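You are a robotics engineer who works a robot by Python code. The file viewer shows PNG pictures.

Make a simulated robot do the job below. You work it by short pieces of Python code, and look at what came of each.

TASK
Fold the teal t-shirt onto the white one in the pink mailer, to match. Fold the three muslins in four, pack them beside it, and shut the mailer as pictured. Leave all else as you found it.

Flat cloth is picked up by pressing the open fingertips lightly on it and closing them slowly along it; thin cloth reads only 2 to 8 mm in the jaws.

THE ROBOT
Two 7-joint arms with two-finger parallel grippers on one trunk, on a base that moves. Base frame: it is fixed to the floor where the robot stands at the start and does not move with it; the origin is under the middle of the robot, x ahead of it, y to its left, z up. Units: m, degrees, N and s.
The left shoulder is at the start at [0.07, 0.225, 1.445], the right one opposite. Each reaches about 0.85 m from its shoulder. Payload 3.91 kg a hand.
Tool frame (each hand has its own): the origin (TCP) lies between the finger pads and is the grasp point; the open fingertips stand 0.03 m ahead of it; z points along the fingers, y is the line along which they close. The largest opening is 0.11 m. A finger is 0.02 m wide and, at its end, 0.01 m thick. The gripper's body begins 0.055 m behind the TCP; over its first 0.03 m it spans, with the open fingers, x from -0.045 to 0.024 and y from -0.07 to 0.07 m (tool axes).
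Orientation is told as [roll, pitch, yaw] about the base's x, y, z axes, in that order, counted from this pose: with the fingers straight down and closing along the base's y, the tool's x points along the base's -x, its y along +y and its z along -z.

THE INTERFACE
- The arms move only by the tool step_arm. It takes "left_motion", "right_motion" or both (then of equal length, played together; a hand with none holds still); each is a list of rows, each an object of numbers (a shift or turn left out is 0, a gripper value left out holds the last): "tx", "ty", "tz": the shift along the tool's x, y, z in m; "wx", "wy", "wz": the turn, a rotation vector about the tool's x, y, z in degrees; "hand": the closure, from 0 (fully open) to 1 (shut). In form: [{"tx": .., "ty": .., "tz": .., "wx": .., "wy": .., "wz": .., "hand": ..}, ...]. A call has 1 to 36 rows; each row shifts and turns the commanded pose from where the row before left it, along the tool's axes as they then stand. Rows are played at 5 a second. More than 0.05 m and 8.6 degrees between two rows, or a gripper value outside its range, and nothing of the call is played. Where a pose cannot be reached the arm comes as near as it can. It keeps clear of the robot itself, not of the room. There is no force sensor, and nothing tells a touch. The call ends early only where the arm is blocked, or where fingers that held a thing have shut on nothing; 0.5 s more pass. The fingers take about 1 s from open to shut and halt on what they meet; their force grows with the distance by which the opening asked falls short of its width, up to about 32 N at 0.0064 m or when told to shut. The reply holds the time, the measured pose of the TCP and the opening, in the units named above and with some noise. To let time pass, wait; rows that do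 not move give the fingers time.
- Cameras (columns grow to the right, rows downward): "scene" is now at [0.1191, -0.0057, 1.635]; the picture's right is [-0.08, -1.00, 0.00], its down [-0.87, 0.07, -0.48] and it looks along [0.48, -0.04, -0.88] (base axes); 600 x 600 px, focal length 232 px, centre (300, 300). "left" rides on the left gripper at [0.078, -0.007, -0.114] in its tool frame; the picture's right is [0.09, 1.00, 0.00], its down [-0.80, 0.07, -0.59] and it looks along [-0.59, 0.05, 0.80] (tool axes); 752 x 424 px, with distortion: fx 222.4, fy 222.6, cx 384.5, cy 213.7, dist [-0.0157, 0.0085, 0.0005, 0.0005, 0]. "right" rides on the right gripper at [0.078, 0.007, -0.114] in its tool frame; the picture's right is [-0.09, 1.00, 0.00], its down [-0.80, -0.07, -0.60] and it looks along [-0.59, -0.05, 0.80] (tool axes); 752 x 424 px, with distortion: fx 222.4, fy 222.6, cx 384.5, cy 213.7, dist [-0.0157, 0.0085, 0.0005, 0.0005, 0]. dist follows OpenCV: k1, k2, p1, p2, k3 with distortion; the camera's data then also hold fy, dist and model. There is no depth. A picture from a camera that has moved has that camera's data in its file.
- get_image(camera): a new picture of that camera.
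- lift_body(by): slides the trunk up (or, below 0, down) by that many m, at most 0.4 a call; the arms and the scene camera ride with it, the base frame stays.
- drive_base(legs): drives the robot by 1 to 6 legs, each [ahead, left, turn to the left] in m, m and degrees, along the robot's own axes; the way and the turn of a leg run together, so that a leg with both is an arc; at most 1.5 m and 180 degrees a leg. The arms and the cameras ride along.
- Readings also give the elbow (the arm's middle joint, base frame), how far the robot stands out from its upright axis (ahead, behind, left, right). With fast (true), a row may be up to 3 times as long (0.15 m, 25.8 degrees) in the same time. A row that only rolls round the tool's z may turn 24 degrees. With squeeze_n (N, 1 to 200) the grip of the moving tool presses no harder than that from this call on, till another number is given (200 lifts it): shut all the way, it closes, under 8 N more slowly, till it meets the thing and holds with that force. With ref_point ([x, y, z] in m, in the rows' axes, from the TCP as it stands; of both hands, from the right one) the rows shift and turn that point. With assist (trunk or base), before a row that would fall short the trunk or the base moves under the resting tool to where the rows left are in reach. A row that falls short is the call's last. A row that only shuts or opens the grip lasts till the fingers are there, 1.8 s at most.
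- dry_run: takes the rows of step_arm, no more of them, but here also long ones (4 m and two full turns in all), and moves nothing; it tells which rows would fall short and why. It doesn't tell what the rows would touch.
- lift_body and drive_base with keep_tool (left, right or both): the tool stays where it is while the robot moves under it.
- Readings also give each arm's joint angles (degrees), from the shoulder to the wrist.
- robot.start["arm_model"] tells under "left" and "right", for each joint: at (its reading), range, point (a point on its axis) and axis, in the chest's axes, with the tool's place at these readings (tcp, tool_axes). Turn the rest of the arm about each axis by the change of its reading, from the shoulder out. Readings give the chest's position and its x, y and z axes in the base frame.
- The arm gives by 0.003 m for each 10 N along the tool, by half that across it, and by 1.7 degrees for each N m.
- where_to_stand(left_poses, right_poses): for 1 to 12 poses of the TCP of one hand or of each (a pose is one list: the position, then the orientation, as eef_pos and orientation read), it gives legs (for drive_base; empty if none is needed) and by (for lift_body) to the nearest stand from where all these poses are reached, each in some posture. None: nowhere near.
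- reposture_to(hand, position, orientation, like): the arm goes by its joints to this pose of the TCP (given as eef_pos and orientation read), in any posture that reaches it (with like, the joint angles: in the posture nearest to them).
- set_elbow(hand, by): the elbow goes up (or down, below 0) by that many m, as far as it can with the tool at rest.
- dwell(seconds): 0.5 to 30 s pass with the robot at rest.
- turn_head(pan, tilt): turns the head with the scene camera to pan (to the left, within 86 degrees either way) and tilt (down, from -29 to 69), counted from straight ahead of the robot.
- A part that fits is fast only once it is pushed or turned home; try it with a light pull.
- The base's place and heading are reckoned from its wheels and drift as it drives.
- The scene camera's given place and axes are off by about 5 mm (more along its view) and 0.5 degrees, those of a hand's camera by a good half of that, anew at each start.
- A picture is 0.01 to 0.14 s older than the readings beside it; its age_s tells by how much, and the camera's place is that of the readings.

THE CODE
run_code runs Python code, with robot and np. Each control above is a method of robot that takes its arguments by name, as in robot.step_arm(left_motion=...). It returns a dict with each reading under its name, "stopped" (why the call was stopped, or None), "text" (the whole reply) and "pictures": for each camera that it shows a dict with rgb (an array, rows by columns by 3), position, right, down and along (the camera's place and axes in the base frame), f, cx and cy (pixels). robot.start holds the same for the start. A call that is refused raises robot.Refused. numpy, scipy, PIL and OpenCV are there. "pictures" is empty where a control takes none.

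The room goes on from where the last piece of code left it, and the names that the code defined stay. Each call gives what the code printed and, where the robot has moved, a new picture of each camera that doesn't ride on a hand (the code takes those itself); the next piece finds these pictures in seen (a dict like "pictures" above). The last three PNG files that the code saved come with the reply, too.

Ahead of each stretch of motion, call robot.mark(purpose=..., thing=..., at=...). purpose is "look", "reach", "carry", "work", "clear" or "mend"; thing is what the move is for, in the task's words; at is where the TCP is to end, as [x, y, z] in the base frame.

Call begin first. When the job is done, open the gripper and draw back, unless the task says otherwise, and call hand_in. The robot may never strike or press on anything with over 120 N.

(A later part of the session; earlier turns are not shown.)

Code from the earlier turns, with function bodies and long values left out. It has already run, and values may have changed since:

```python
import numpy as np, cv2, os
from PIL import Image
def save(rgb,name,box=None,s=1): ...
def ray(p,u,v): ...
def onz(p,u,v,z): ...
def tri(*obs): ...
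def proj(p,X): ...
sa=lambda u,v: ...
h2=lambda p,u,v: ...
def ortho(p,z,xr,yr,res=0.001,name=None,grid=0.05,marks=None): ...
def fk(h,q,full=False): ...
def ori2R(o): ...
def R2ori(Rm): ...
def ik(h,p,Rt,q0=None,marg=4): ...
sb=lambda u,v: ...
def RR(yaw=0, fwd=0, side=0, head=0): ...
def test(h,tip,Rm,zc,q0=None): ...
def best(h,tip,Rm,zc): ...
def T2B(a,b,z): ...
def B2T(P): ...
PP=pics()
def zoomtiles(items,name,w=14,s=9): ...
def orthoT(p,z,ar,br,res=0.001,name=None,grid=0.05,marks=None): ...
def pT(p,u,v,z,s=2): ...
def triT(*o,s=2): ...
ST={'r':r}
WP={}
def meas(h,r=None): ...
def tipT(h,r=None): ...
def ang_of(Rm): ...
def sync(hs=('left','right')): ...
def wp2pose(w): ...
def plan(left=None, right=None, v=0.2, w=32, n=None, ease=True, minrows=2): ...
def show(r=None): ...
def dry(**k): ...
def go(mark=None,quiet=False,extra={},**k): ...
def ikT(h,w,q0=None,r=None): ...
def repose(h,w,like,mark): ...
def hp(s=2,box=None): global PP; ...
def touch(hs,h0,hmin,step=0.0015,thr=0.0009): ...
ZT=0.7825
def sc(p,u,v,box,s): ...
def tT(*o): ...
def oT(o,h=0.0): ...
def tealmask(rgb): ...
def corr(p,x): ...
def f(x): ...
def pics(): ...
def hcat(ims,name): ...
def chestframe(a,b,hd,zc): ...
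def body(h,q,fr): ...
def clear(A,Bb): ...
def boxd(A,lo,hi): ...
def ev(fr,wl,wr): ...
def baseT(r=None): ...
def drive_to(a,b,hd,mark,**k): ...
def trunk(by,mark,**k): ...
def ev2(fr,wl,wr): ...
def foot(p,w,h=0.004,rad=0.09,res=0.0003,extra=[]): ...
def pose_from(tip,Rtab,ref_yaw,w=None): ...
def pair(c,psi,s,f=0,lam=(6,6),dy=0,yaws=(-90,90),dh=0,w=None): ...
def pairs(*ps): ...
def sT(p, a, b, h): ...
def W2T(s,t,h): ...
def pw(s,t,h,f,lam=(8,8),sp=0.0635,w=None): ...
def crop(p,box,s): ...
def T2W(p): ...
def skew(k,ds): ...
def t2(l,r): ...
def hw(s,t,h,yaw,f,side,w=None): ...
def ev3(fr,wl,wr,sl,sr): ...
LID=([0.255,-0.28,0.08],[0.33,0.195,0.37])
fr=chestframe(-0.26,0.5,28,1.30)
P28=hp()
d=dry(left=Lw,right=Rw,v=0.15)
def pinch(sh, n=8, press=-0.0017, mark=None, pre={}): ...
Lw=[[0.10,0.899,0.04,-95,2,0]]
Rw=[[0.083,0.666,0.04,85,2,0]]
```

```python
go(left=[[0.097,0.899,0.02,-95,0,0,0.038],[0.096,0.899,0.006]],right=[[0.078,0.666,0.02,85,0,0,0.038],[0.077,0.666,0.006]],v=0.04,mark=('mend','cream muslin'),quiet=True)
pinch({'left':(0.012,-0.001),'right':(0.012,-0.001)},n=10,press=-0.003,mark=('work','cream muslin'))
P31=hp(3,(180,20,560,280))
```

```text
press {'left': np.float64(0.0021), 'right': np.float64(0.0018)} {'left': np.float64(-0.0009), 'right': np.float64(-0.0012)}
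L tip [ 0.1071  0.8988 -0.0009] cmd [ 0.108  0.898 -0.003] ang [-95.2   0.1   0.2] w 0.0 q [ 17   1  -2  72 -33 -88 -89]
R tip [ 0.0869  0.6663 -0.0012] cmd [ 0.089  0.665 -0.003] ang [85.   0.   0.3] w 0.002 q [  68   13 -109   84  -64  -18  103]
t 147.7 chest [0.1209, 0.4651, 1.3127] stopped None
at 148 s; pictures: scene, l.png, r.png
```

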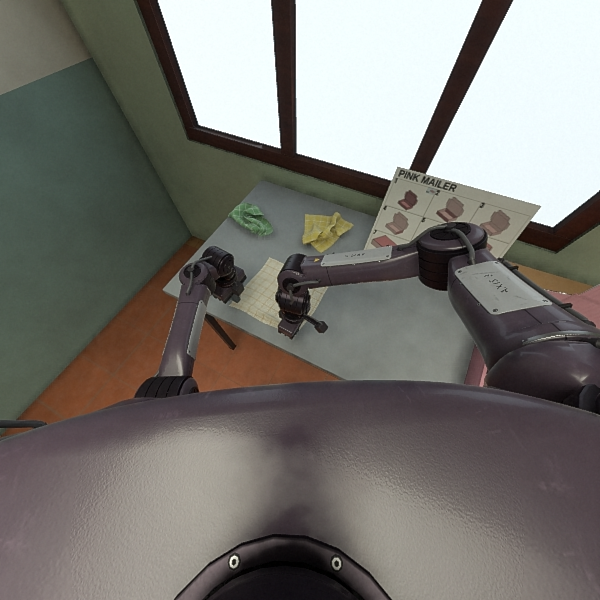

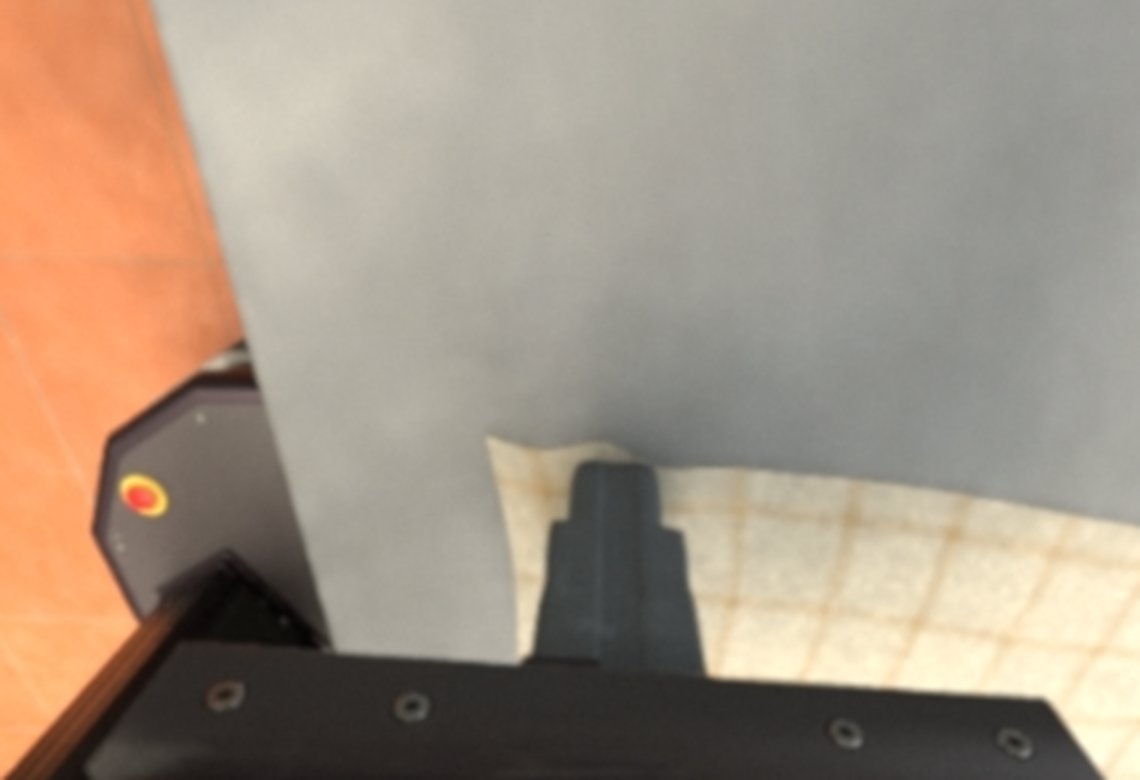

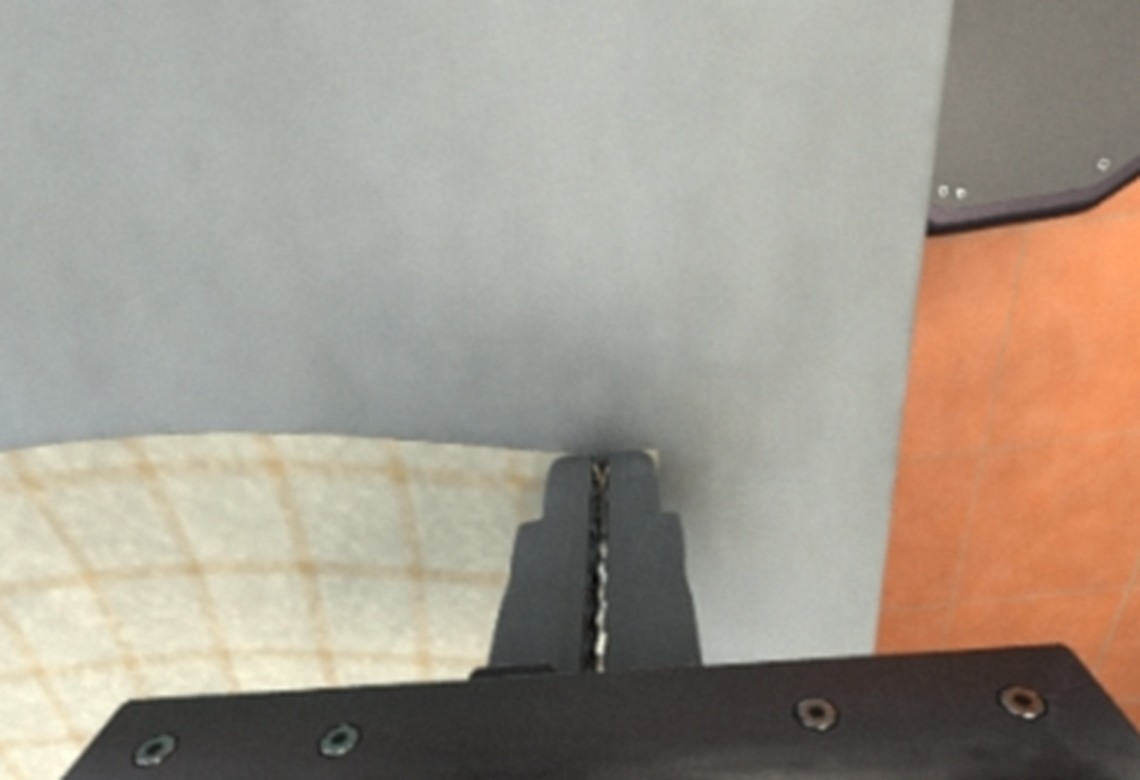

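```python
go(left=[[0.106,0.898,0.008,-95,0.3,0,0.01],[0.10,0.898,0.008,-95,0.3,0,0.04],[0.099,0.898,0.005]],v=0.015,mark=('mend','cream muslin','left'),quiet=True)
print(ST['r']['left_gripper_width'])
pinch({'left':(0.0,0.0005)},n=10,press=-0.0035,mark=('work','cream muslin','left'))
P31=hp(3,(180,20,560,280))
```

```text
0.0402
press {'left': np.float64(0.0027)} {'left': np.float64(-0.0008)}
L tip [ 0.0988  0.8985 -0.0009] cmd [ 0.099   0.8985 -0.0035] ang [-95.    0.5   0.3] w 0.002 q [ 15   1  -1  74 -34 -88 -88]
R tip [ 0.0873  0.666  -0.0012] cmd [ 0.089  0.665 -0.003] ang [85.1  0.   0.3] w 0.002 q [  68   13 -109   84  -64  -19  103]
t 155.8 chest [0.1213, 0.4651, 1.3127] stopped None
at 156 s; pictures: scene, l.png, r.png
```

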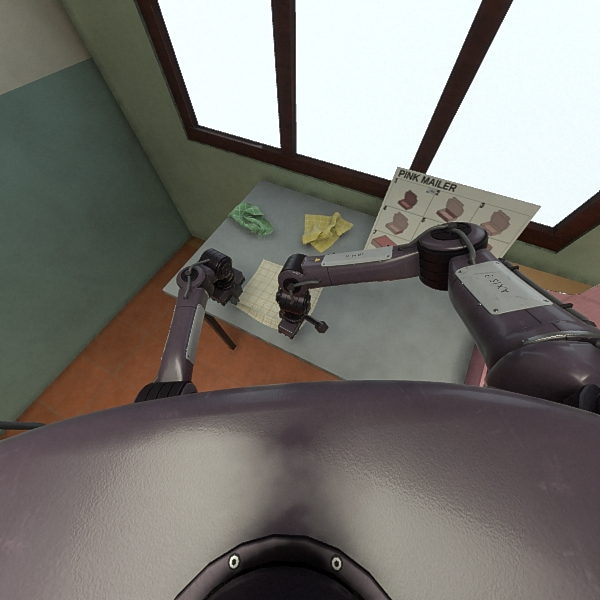

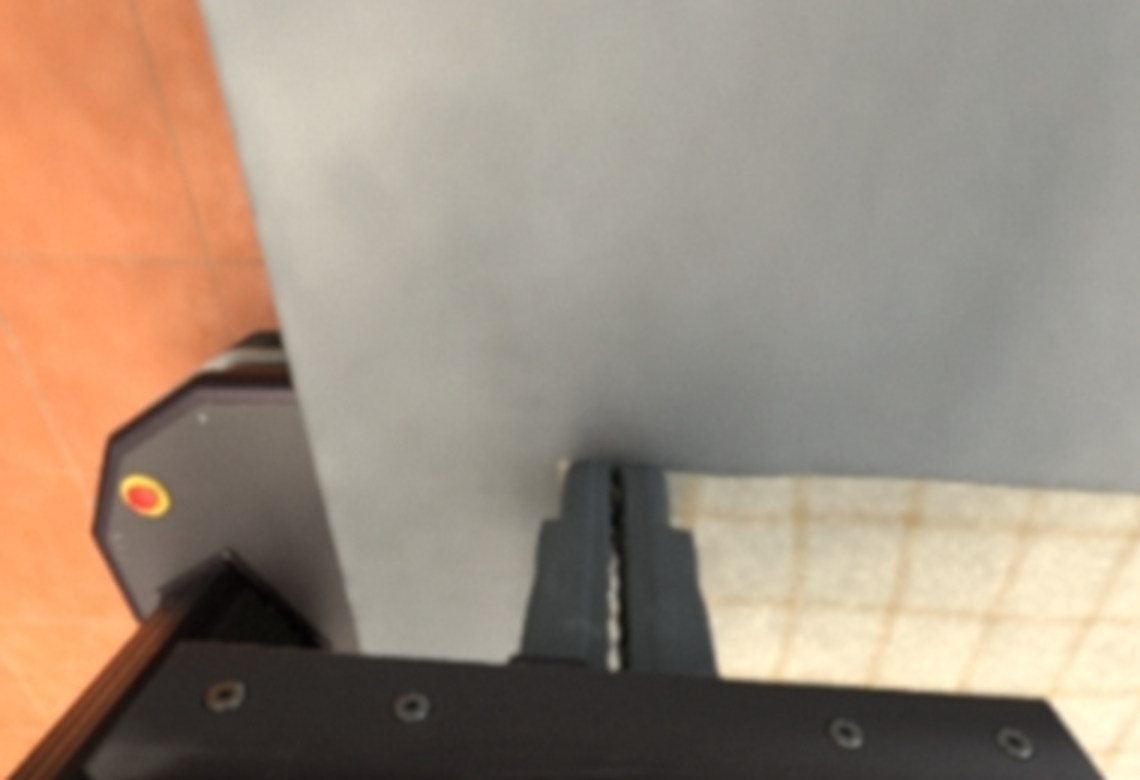

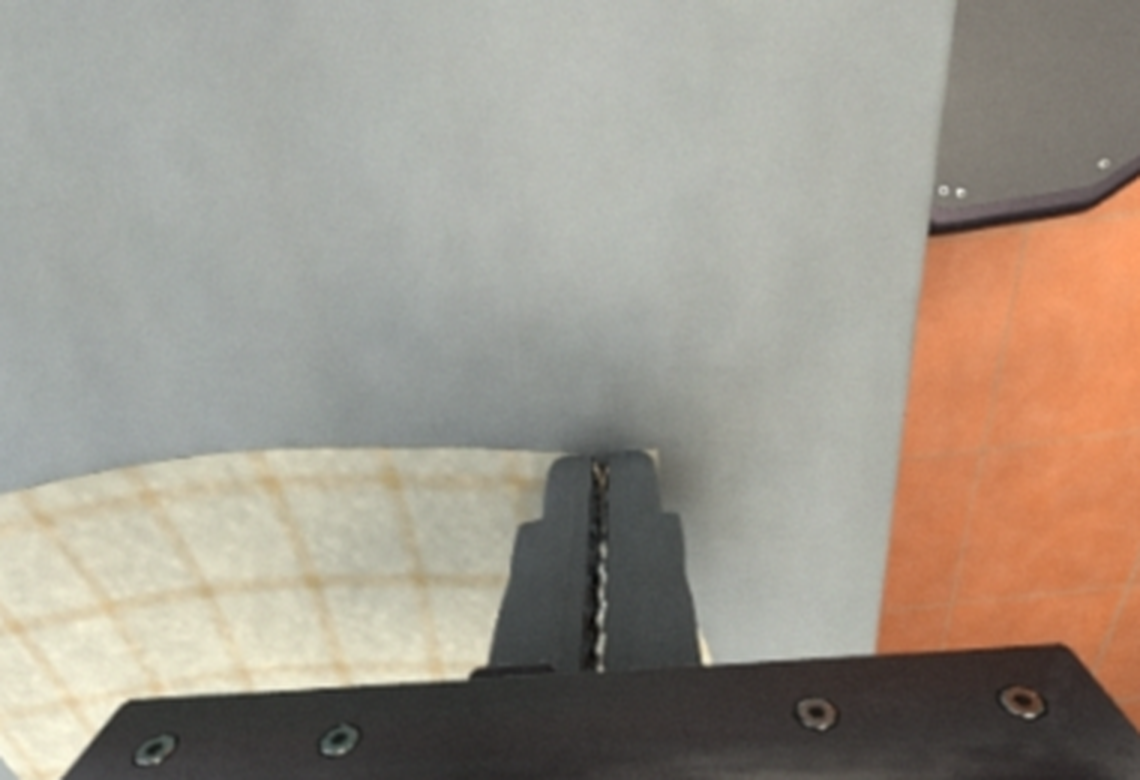

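```python
Lw=[[0.11,0.897,0.04,-95,2,0],[0.165,0.892,0.09,-95,4,0]]
Rw=[[0.098,0.664,0.04,85,2,0],[0.153,0.659,0.09,85,2,0]]
go(left=Lw,right=Rw,v=0.1,mark=('work','cream muslin'))
P32=hp(); hcat([orthoT(P32['left'],ZT,(0.05,0.4),(0.75,0.98),0.0004),orthoT(P32['right'],ZT,(0.05,0.4),(0.58,0.81),0.0004)],'a.png')
```

```text
L tip [0.1648 0.8916 0.0895] cmd [0.165 0.892 0.09 ] ang [-95.   4.   0.] w 0.002 q [ 24  -6   1  76 -34 -98 -89]
R tip [0.1527 0.6587 0.0892] cmd [0.153 0.659 0.09 ] ang [85.   2.1 -0.2] w 0.002 q [  79   20 -103   90  -73  -13  104]
t 157.7 chest [0.1228, 0.466, 1.3133] stopped None
at 158 s; pictures: scene, l.png, r.png, a.png
```

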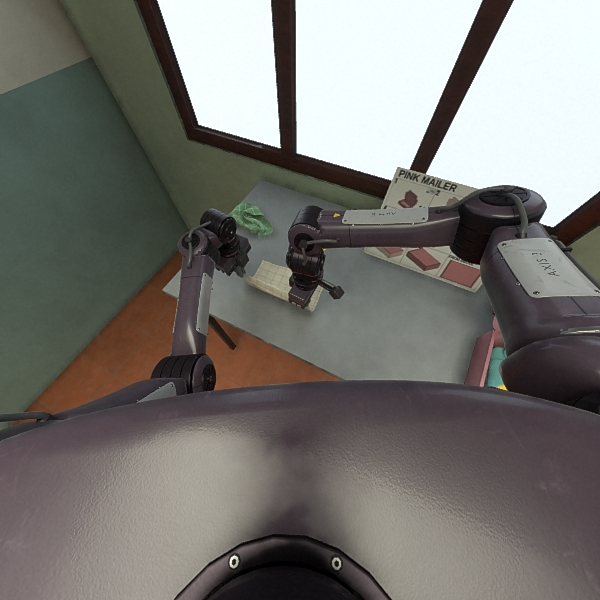

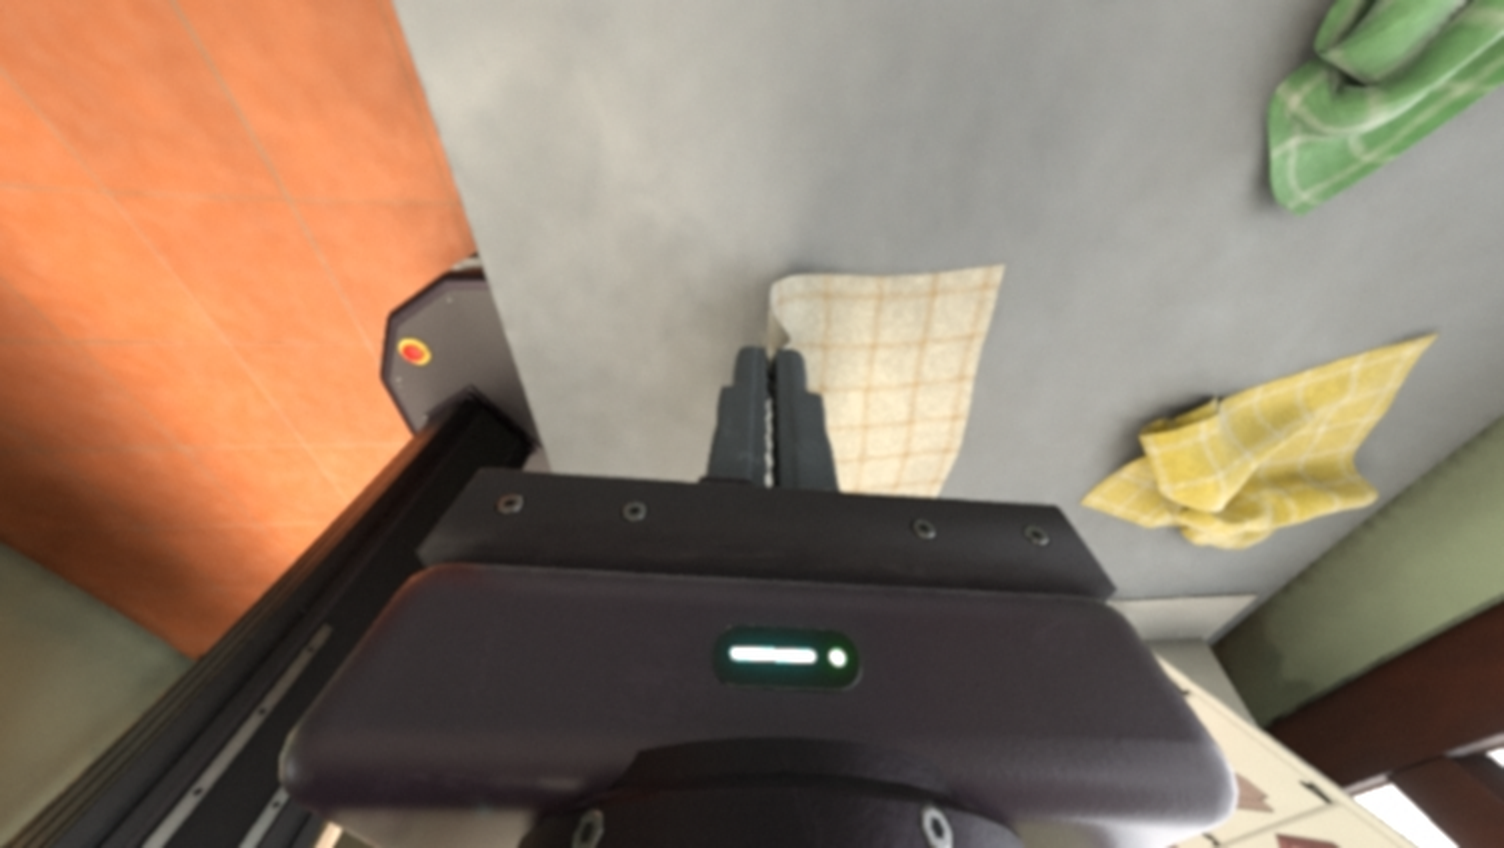

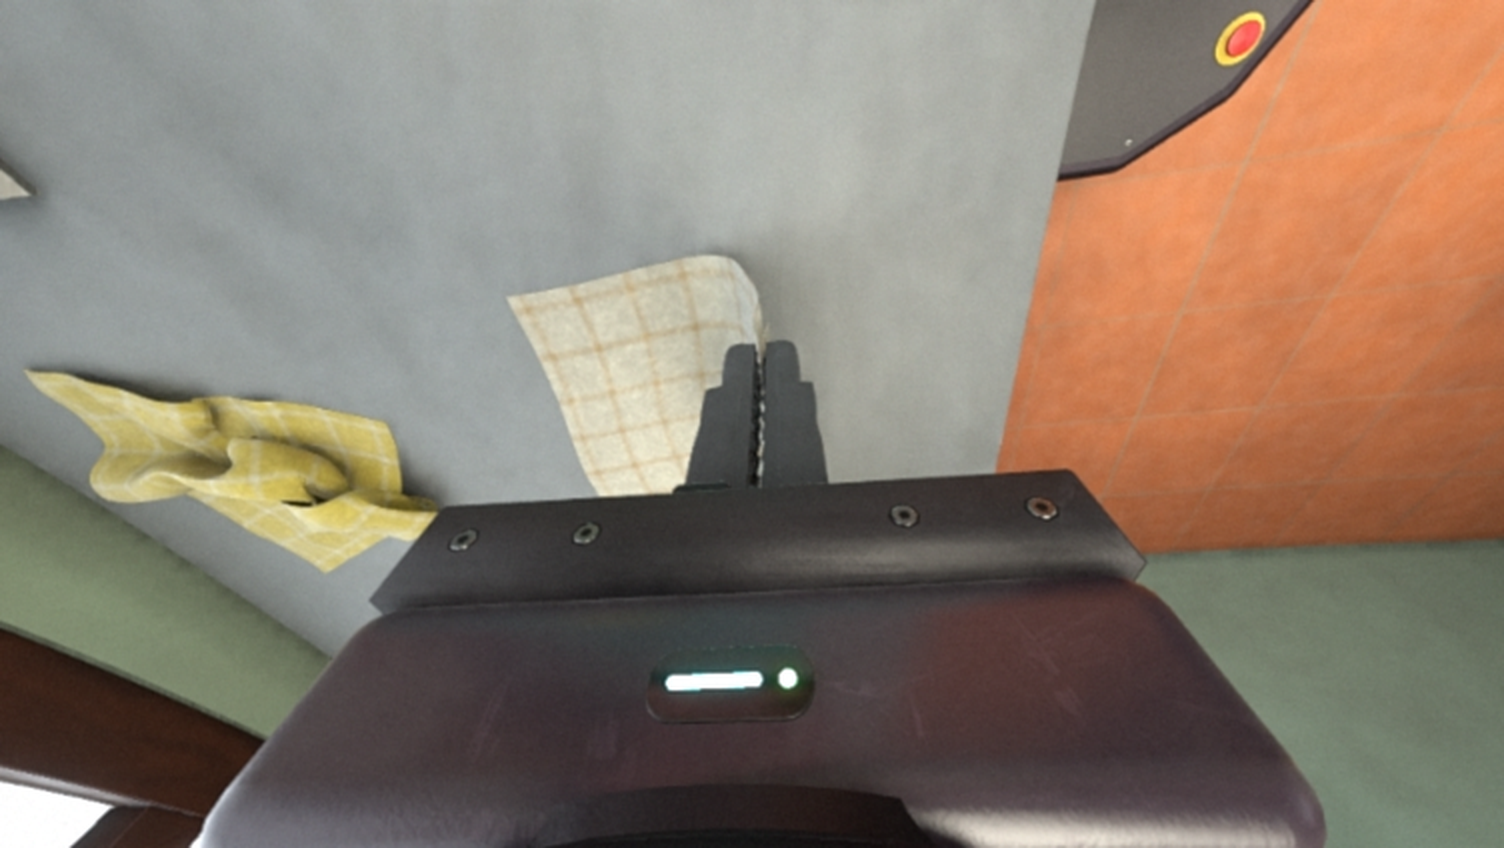

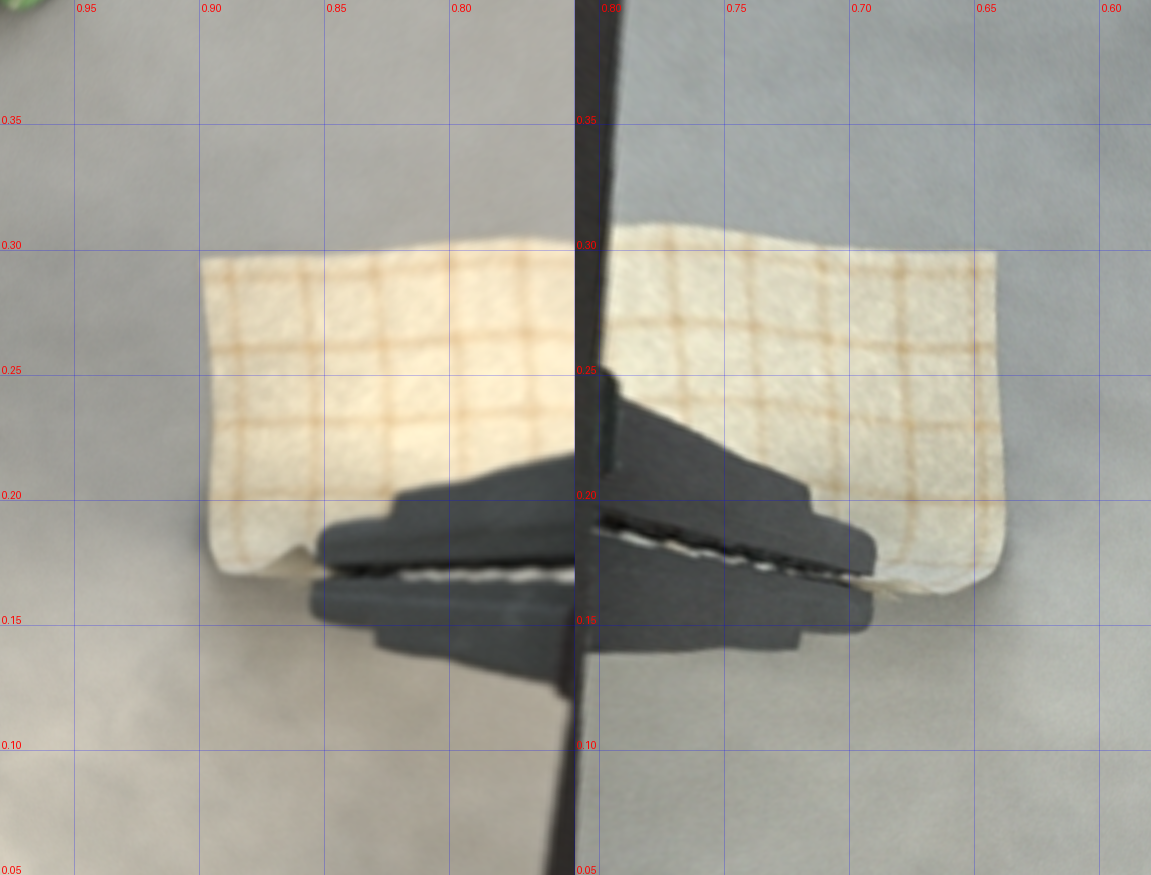

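```python
save(P32['scene']['rgb'],'b.png',(225,240,335,320),10)
Lw=[[0.21,0.889,0.062,-93,0,0],[0.243,0.887,0.012,-91,-8,0]]
Rw=[[0.212,0.656,0.065,87,-2,0],[0.255,0.653,0.012,89,-8,0]]
d=dry(left=Lw,right=Rw,v=0.1)
if 'every row' in d['text']:
    go(left=Lw,right=Rw,v=0.1,mark=('work','cream muslin'))
    P33=hp(3,(180,20,560,280))
    save(P33['scene']['rgb'],'b.png',(225,240,335,320),10)
```

```text
rows 8 left hand would fall short: row 7, 8 (row 7: the arm is stretched; short by 0.005 m and 1.0 degrees; the last pose is in reach with the trunk moved by -0.05 m; with assist the robot looks for a place from which the rows are in reach)
at 158 s; pictures: scene, b.png
```

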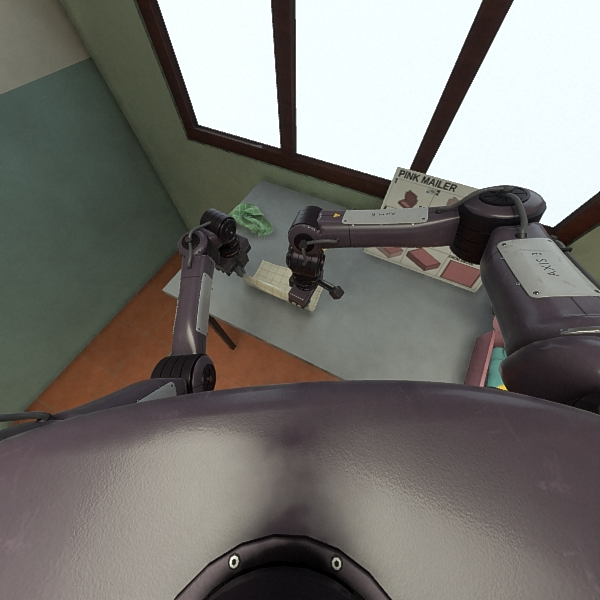

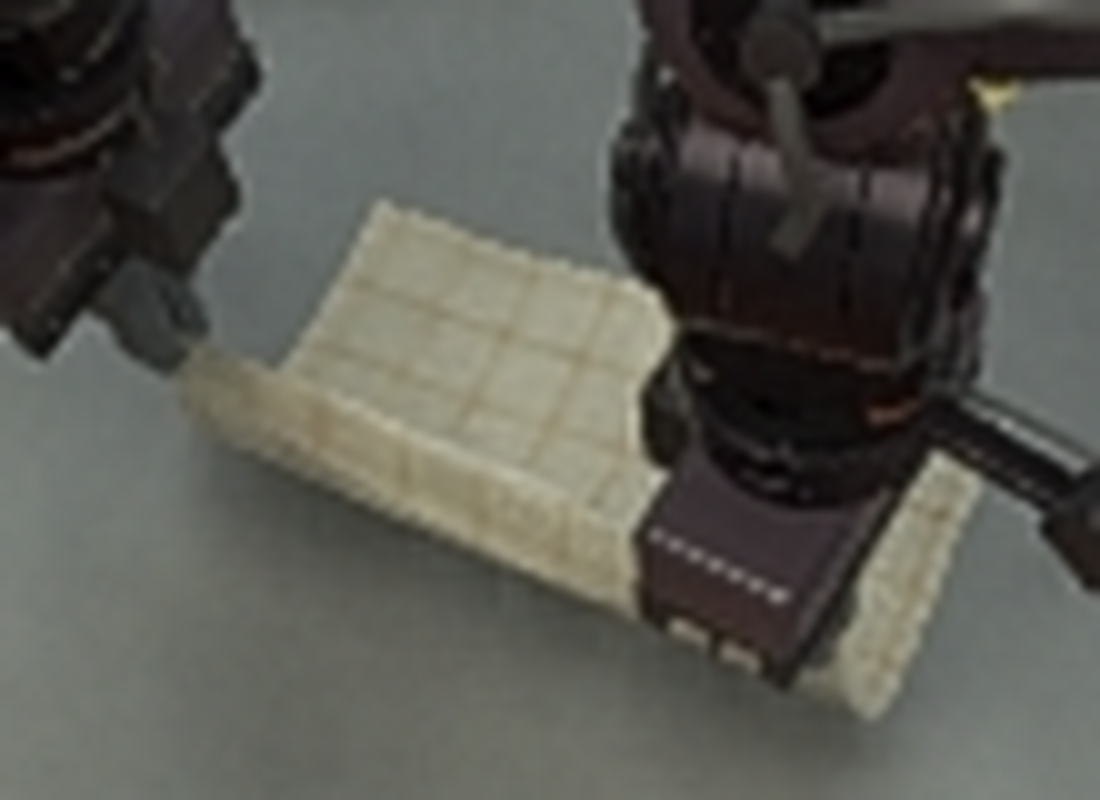

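```python
Lw=[[0.21,0.889,0.062,-93,3,0],[0.243,0.887,0.012,-91,2,0]]
Rw=[[0.212,0.656,0.065,87,0,0],[0.255,0.653,0.012,89,0,0]]
d=dry(left=Lw+[[0.28,0.887,0.012,-91,12,0]],right=Rw+[[0.29,0.653,0.012,89,6,0]],v=0.1)
if 'every row' in d['text']:
    go(left=Lw,right=Rw,v=0.1,mark=('work','cream muslin'))
    go(left=[0.257,0.887,0.012,-91,5,0,0.034],right=[0.269,0.653,0.012,89,2,0,0.034],n=5,ease=False,mark=('clear','cream muslin'))
    P33=hp(3,(180,20,560,280))
    save(P33['scene']['rgb'],'b.png',(225,240,335,320),10)
```

```text
rows 10 every row is in reach
L tip [0.2428 0.8871 0.011 ] cmd [0.243 0.887 0.012] ang [-91.2   2.1   0.2] w 0.002 q [ 45  -5 -12  31 -20 -73 -88]
R tip [0.2538 0.6526 0.0107] cmd [0.255 0.653 0.012] ang [89.1  0.3 -0. ] w 0.002 q [  74   16 -110   61  -62   -3   77]
t 160.2 chest [0.1233, 0.4661, 1.3142] stopped None
L tip [0.2561 0.886  0.0099] cmd [0.257 0.887 0.012] ang [-91.3   4.9   0.1] w 0.0339 q [ 46  -6 -13  29 -20 -70 -88]
R tip [0.2682 0.6519 0.0107] cmd [0.269 0.653 0.012] ang [89.1  1.8  0.2] w 0.0339 q [  74   16 -110   59  -61   -3   76]
t 162.4 chest [0.1235, 0.4661, 1.3142] stopped None
at 162 s; pictures: scene, l.png, r.png, b.png
```

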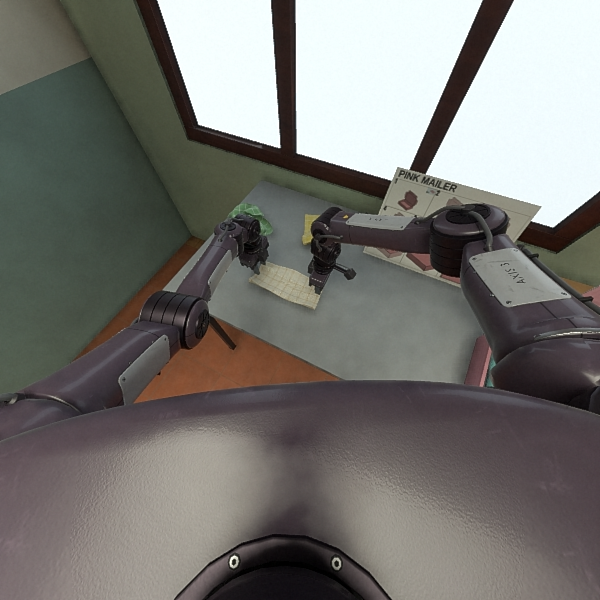

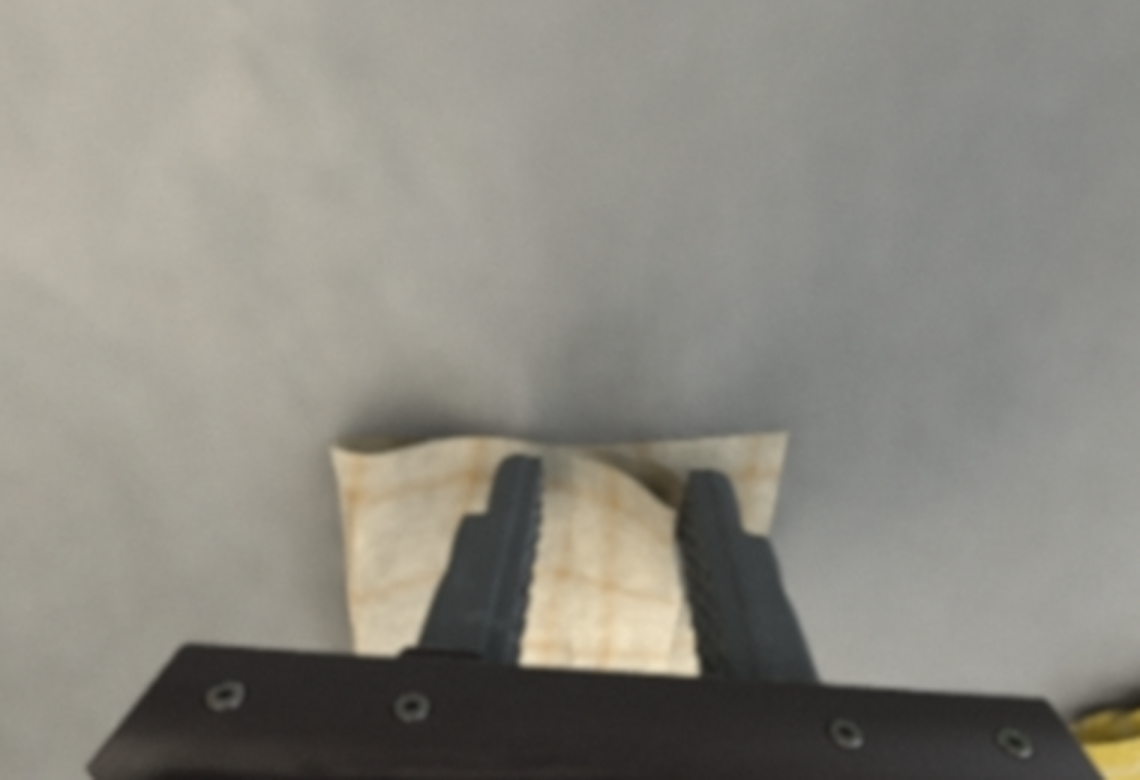

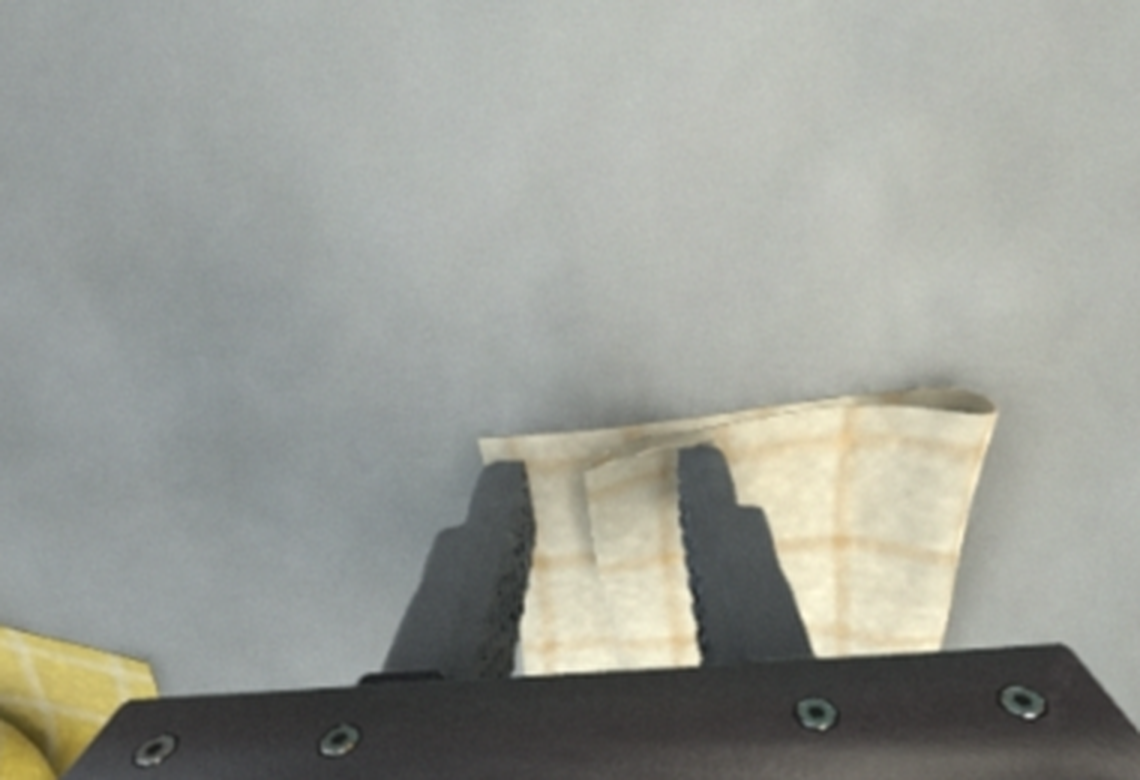

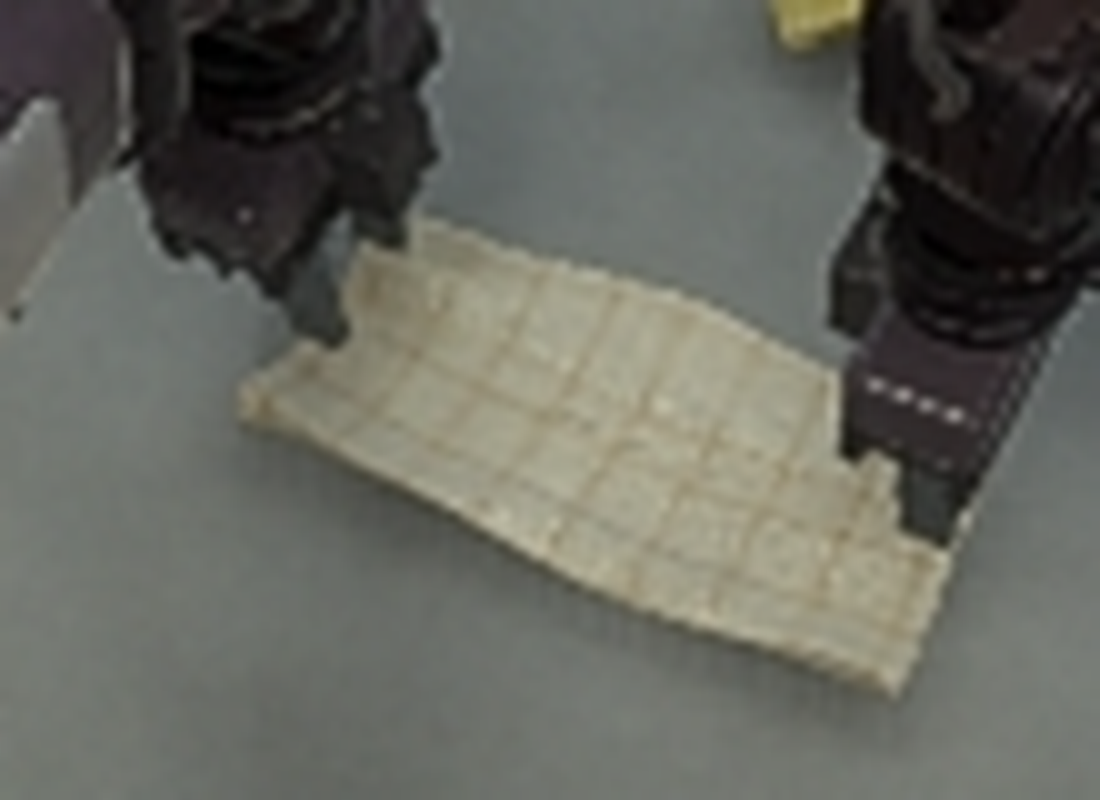

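```python
bx=(180,20); S=P33['scene']
for nm,uv in dict(botR=(478,438),topR=(585,470),foldR=(997,408)).items(): print(nm,[oT(sc(P33['right'],*uv,bx,3),h) for h in (0,0.008)])
for nm,uv in dict(botL=(788,432),topL=(678,511),foldL=(331,447)).items(): print(nm,[oT(sc(P33['left'],*uv,bx,3),h) for h in (0,0.008,0.02)])
hcat([orthoT(P33['left'],ZT+0.001,(0.13,0.35),(0.78,0.95),0.00025),orthoT(P33['right'],ZT+0.001,(0.13,0.35),(0.6,0.77),0.00025)],'a.png')
orthoT(S,ZT+0.002,(0.12,0.36),(0.6,0.95),0.0003,'b.png')
```

```text
botR [array([0.3016, 0.6406, 0.    ]), array([0.2992, 0.6371, 0.008 ])]
topR [array([0.276 , 0.6518, 0.    ]), array([0.2749, 0.6478, 0.008 ])]
foldR [array([0.176 , 0.6441, 0.    ]), array([0.1802, 0.6404, 0.008 ])]
botL [array([0.2999, 0.8982, 0.    ]), array([0.2967, 0.9017, 0.008 ]), array([0.2919, 0.9069, 0.02  ])]
topL [array([0.2746, 0.8748, 0.    ]), array([0.2727, 0.8795, 0.008 ]), array([0.2699, 0.8865, 0.02  ])]
foldL [array([0.1877, 0.8913, 0.    ]), array([0.1903, 0.8951, 0.008 ]), array([0.1943, 0.9009, 0.02  ])]
at 162 s; pictures: a.png, b.png
```

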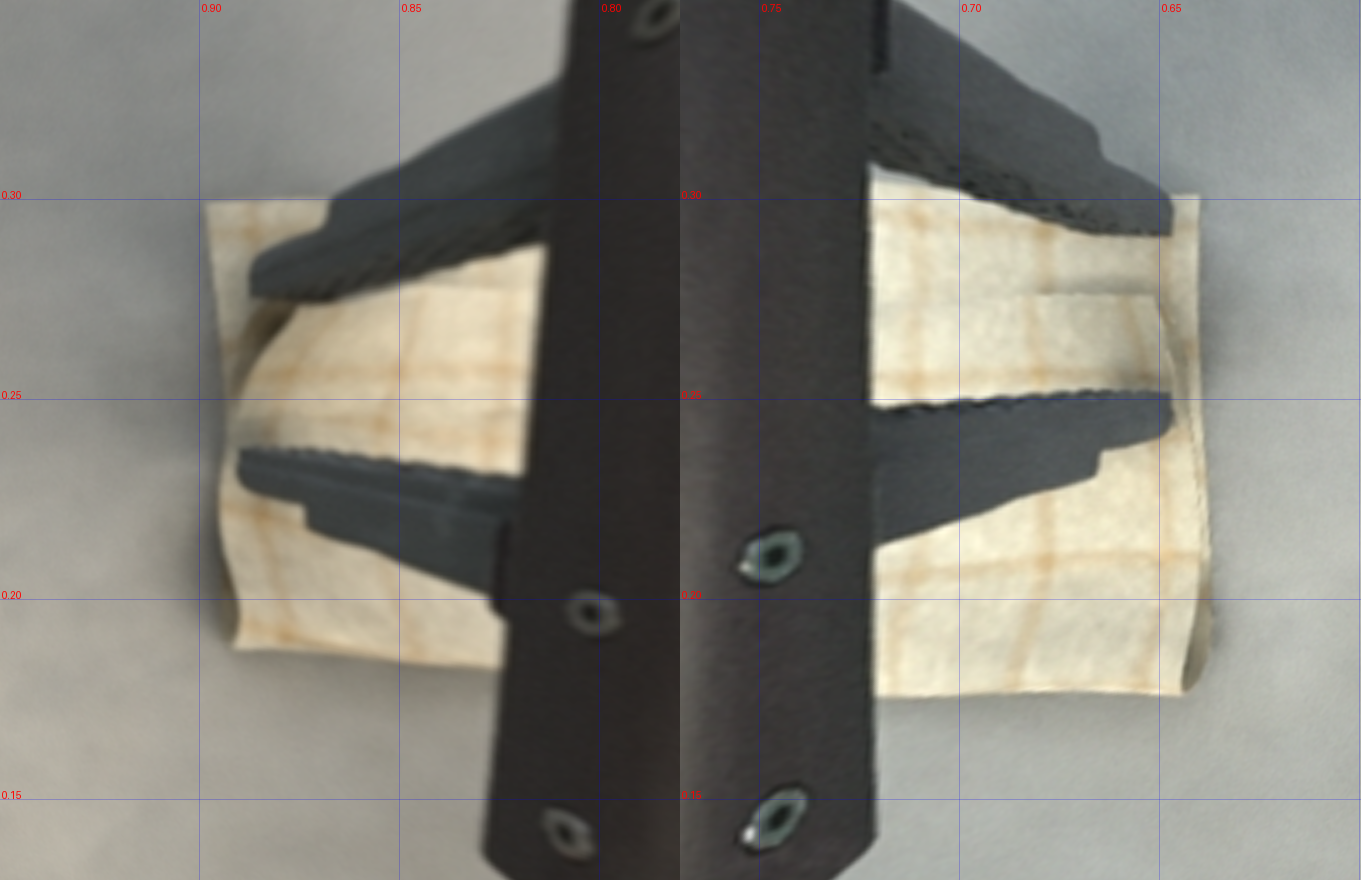

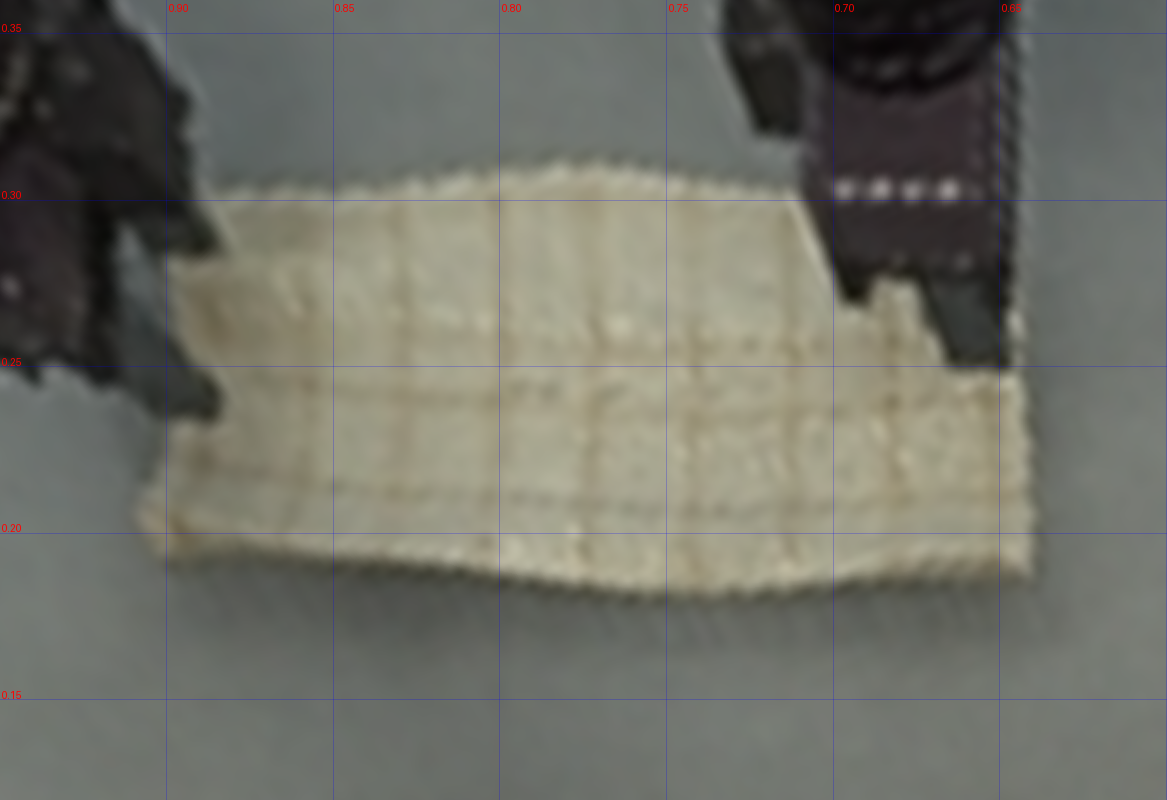

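```python
def skim(a,b,hl,yaw,f,w=0.034):
    # near finger's lowest corner at (a,hl)
    r=w/2+0.01; return [a+r*np.cos(np.radians(f)),b,hl+r*np.sin(np.radians(f)),yaw,f,0]
Lw=[skim(0.229,0.885,0.0045,-91,10),skim(0.24,0.885,0.004,-91,12),skim(0.268,0.885,0.004,-91,17)]
Rw=[skim(0.238,0.653,0.004,89,9),skim(0.245,0.653,0.0035,89,10),skim(0.268,0.653,0.0035,89,12)]
d=dry(left=Lw+[skim(0.31,0.885,0.004,-91,26)],right=Rw+[skim(0.31,0.653,0.0035,89,16)],v=0.05)
if 'every row' in d['text']:
    go(left=Lw,right=Rw,v=0.05,mark=('work','cream muslin'))
    P34=hp(3,(180,20,560,280)); orthoT(P34['scene'],ZT+0.002,(0.12,0.36),(0.6,0.95),0.0003,'b.png')
```

```text
rows 11 every row is in reach
L tip [0.2927 0.8843 0.0107] cmd [0.2938 0.885  0.0119] ang [-91.3  17.    0.1] w 0.0339 q [ 43  -5 -12  34 -17 -59 -91]
R tip [0.2939 0.6523 0.0075] cmd [0.2944 0.653  0.0091] ang [89.1 11.8  0.1] w 0.0339 q [  75   15 -113   62  -56  -13   79]
t 164.2 chest [0.1234, 0.4661, 1.3134] stopped None
at 164 s; pictures: scene, l.png, r.png, b.png
```

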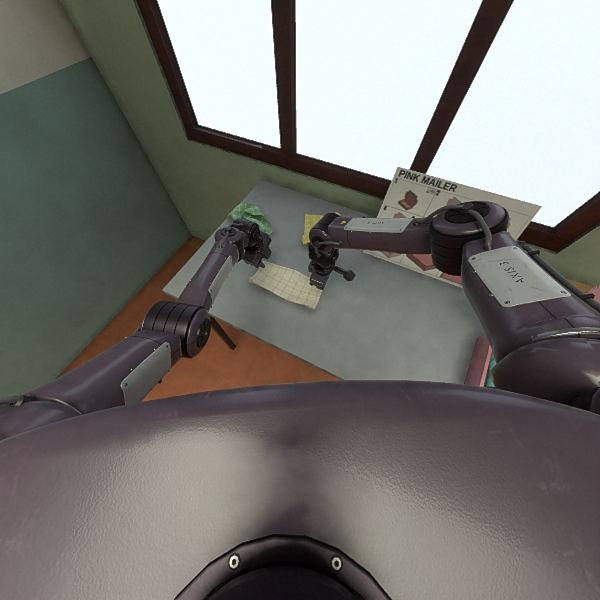

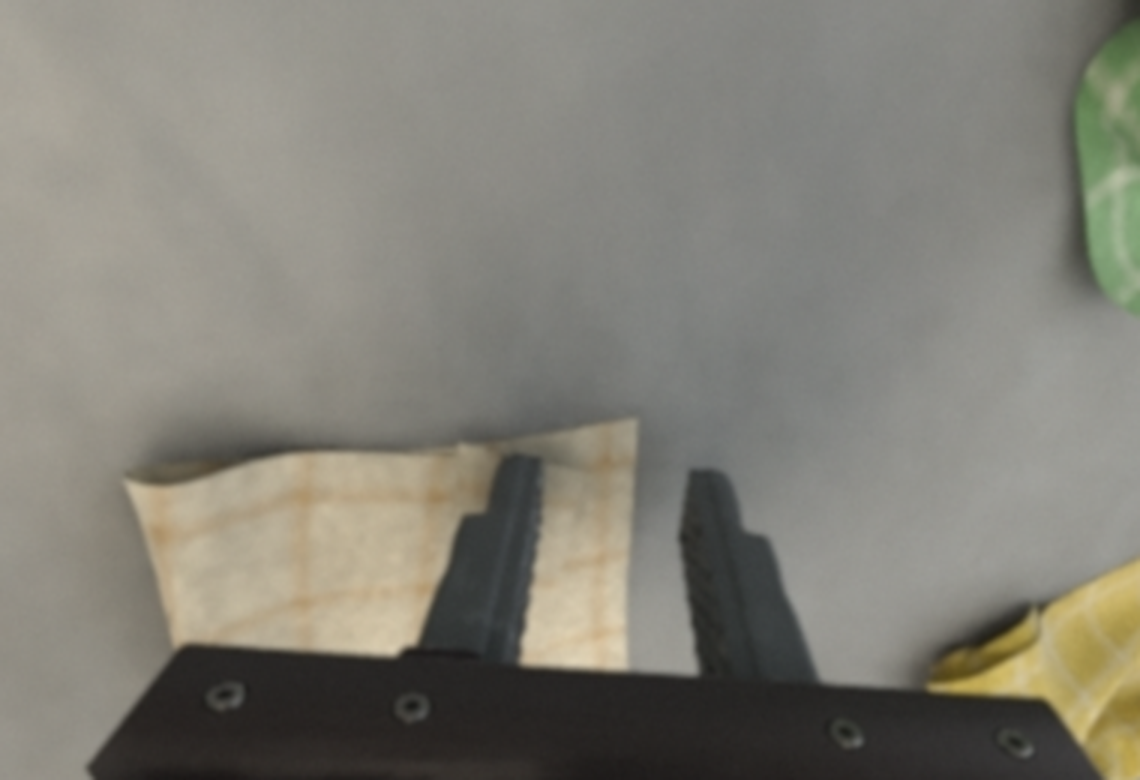

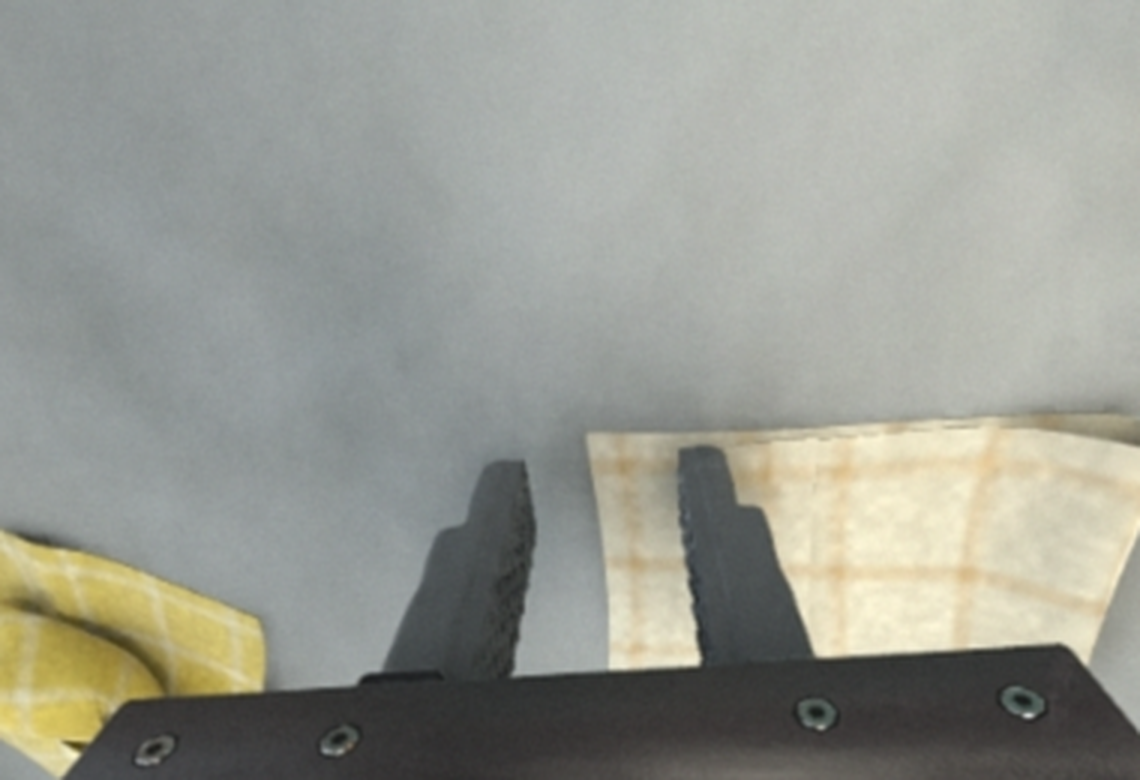

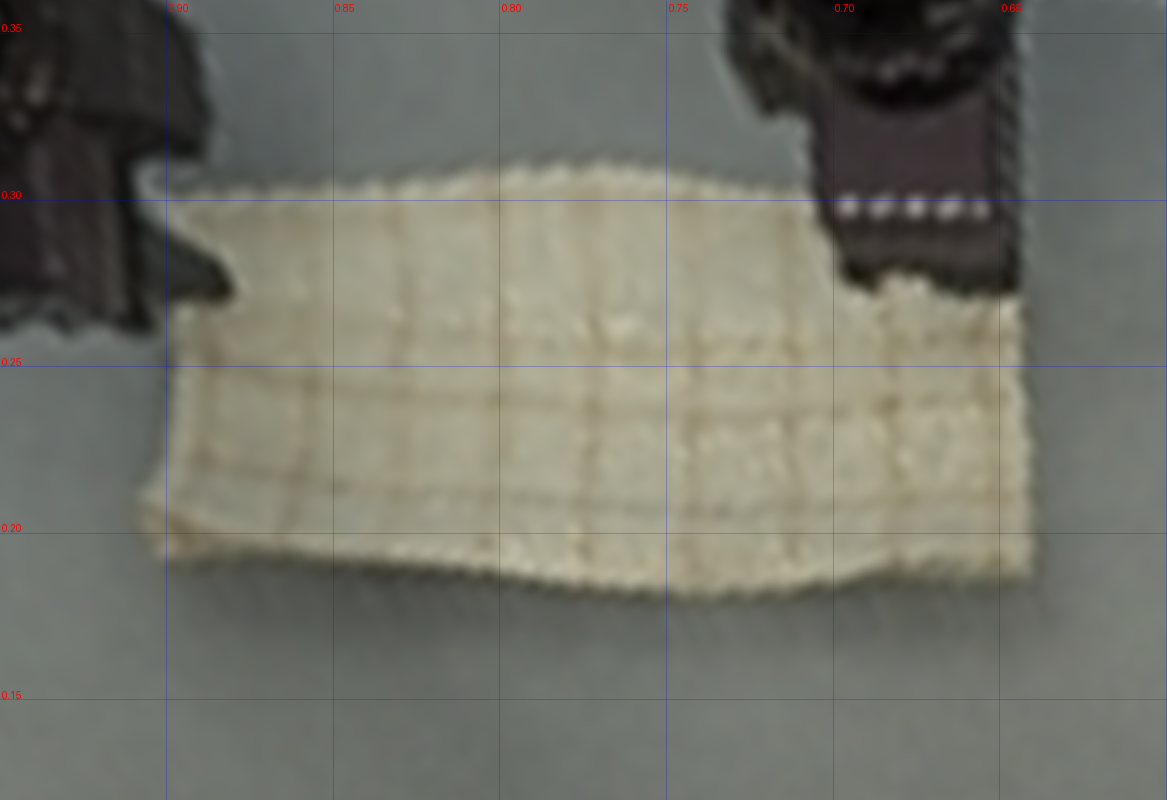

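```python
def enh(im,lo=1,hi=99.5):
    a=np.asarray(im).astype(float); g=cv2.GaussianBlur(a,(0,0),25); a=np.clip(150+(a-g)*3.5+(g-g.mean())*0.4,0,255); return Image.fromarray(a.astype(np.uint8))
hcat([enh(orthoT(P34['left'],ZT+0.001,(0.17,0.33),(0.78,0.92),0.0002,None,0.02)),enh(orthoT(P34['right'],ZT+0.001,(0.17,0.33),(0.62,0.76),0.0002,None,0.02))],'a.png')
dry(left=[[0.27,0.885,0.015,-91,8,0,0.02],[0.254,0.885,0.008,-91,0.5,0,0.015],[0.254,0.885,-0.002]],right=[[0.27,0.653,0.015,89,6,0,0.02],[0.242,0.653,0.008,89,0.5,0,0.015],[0.242,0.653,-0.002]])
```

```text
rows 4 left hand would fall short: row 4 (row 4: the arm is stretched; short by 0.005 m and 0.0 degrees; the last pose is in reach with the trunk moved by -0.15 m; with assist the robot looks for a place from which the rows are in reach)
at 164 s; pictures: scene, a.png
```

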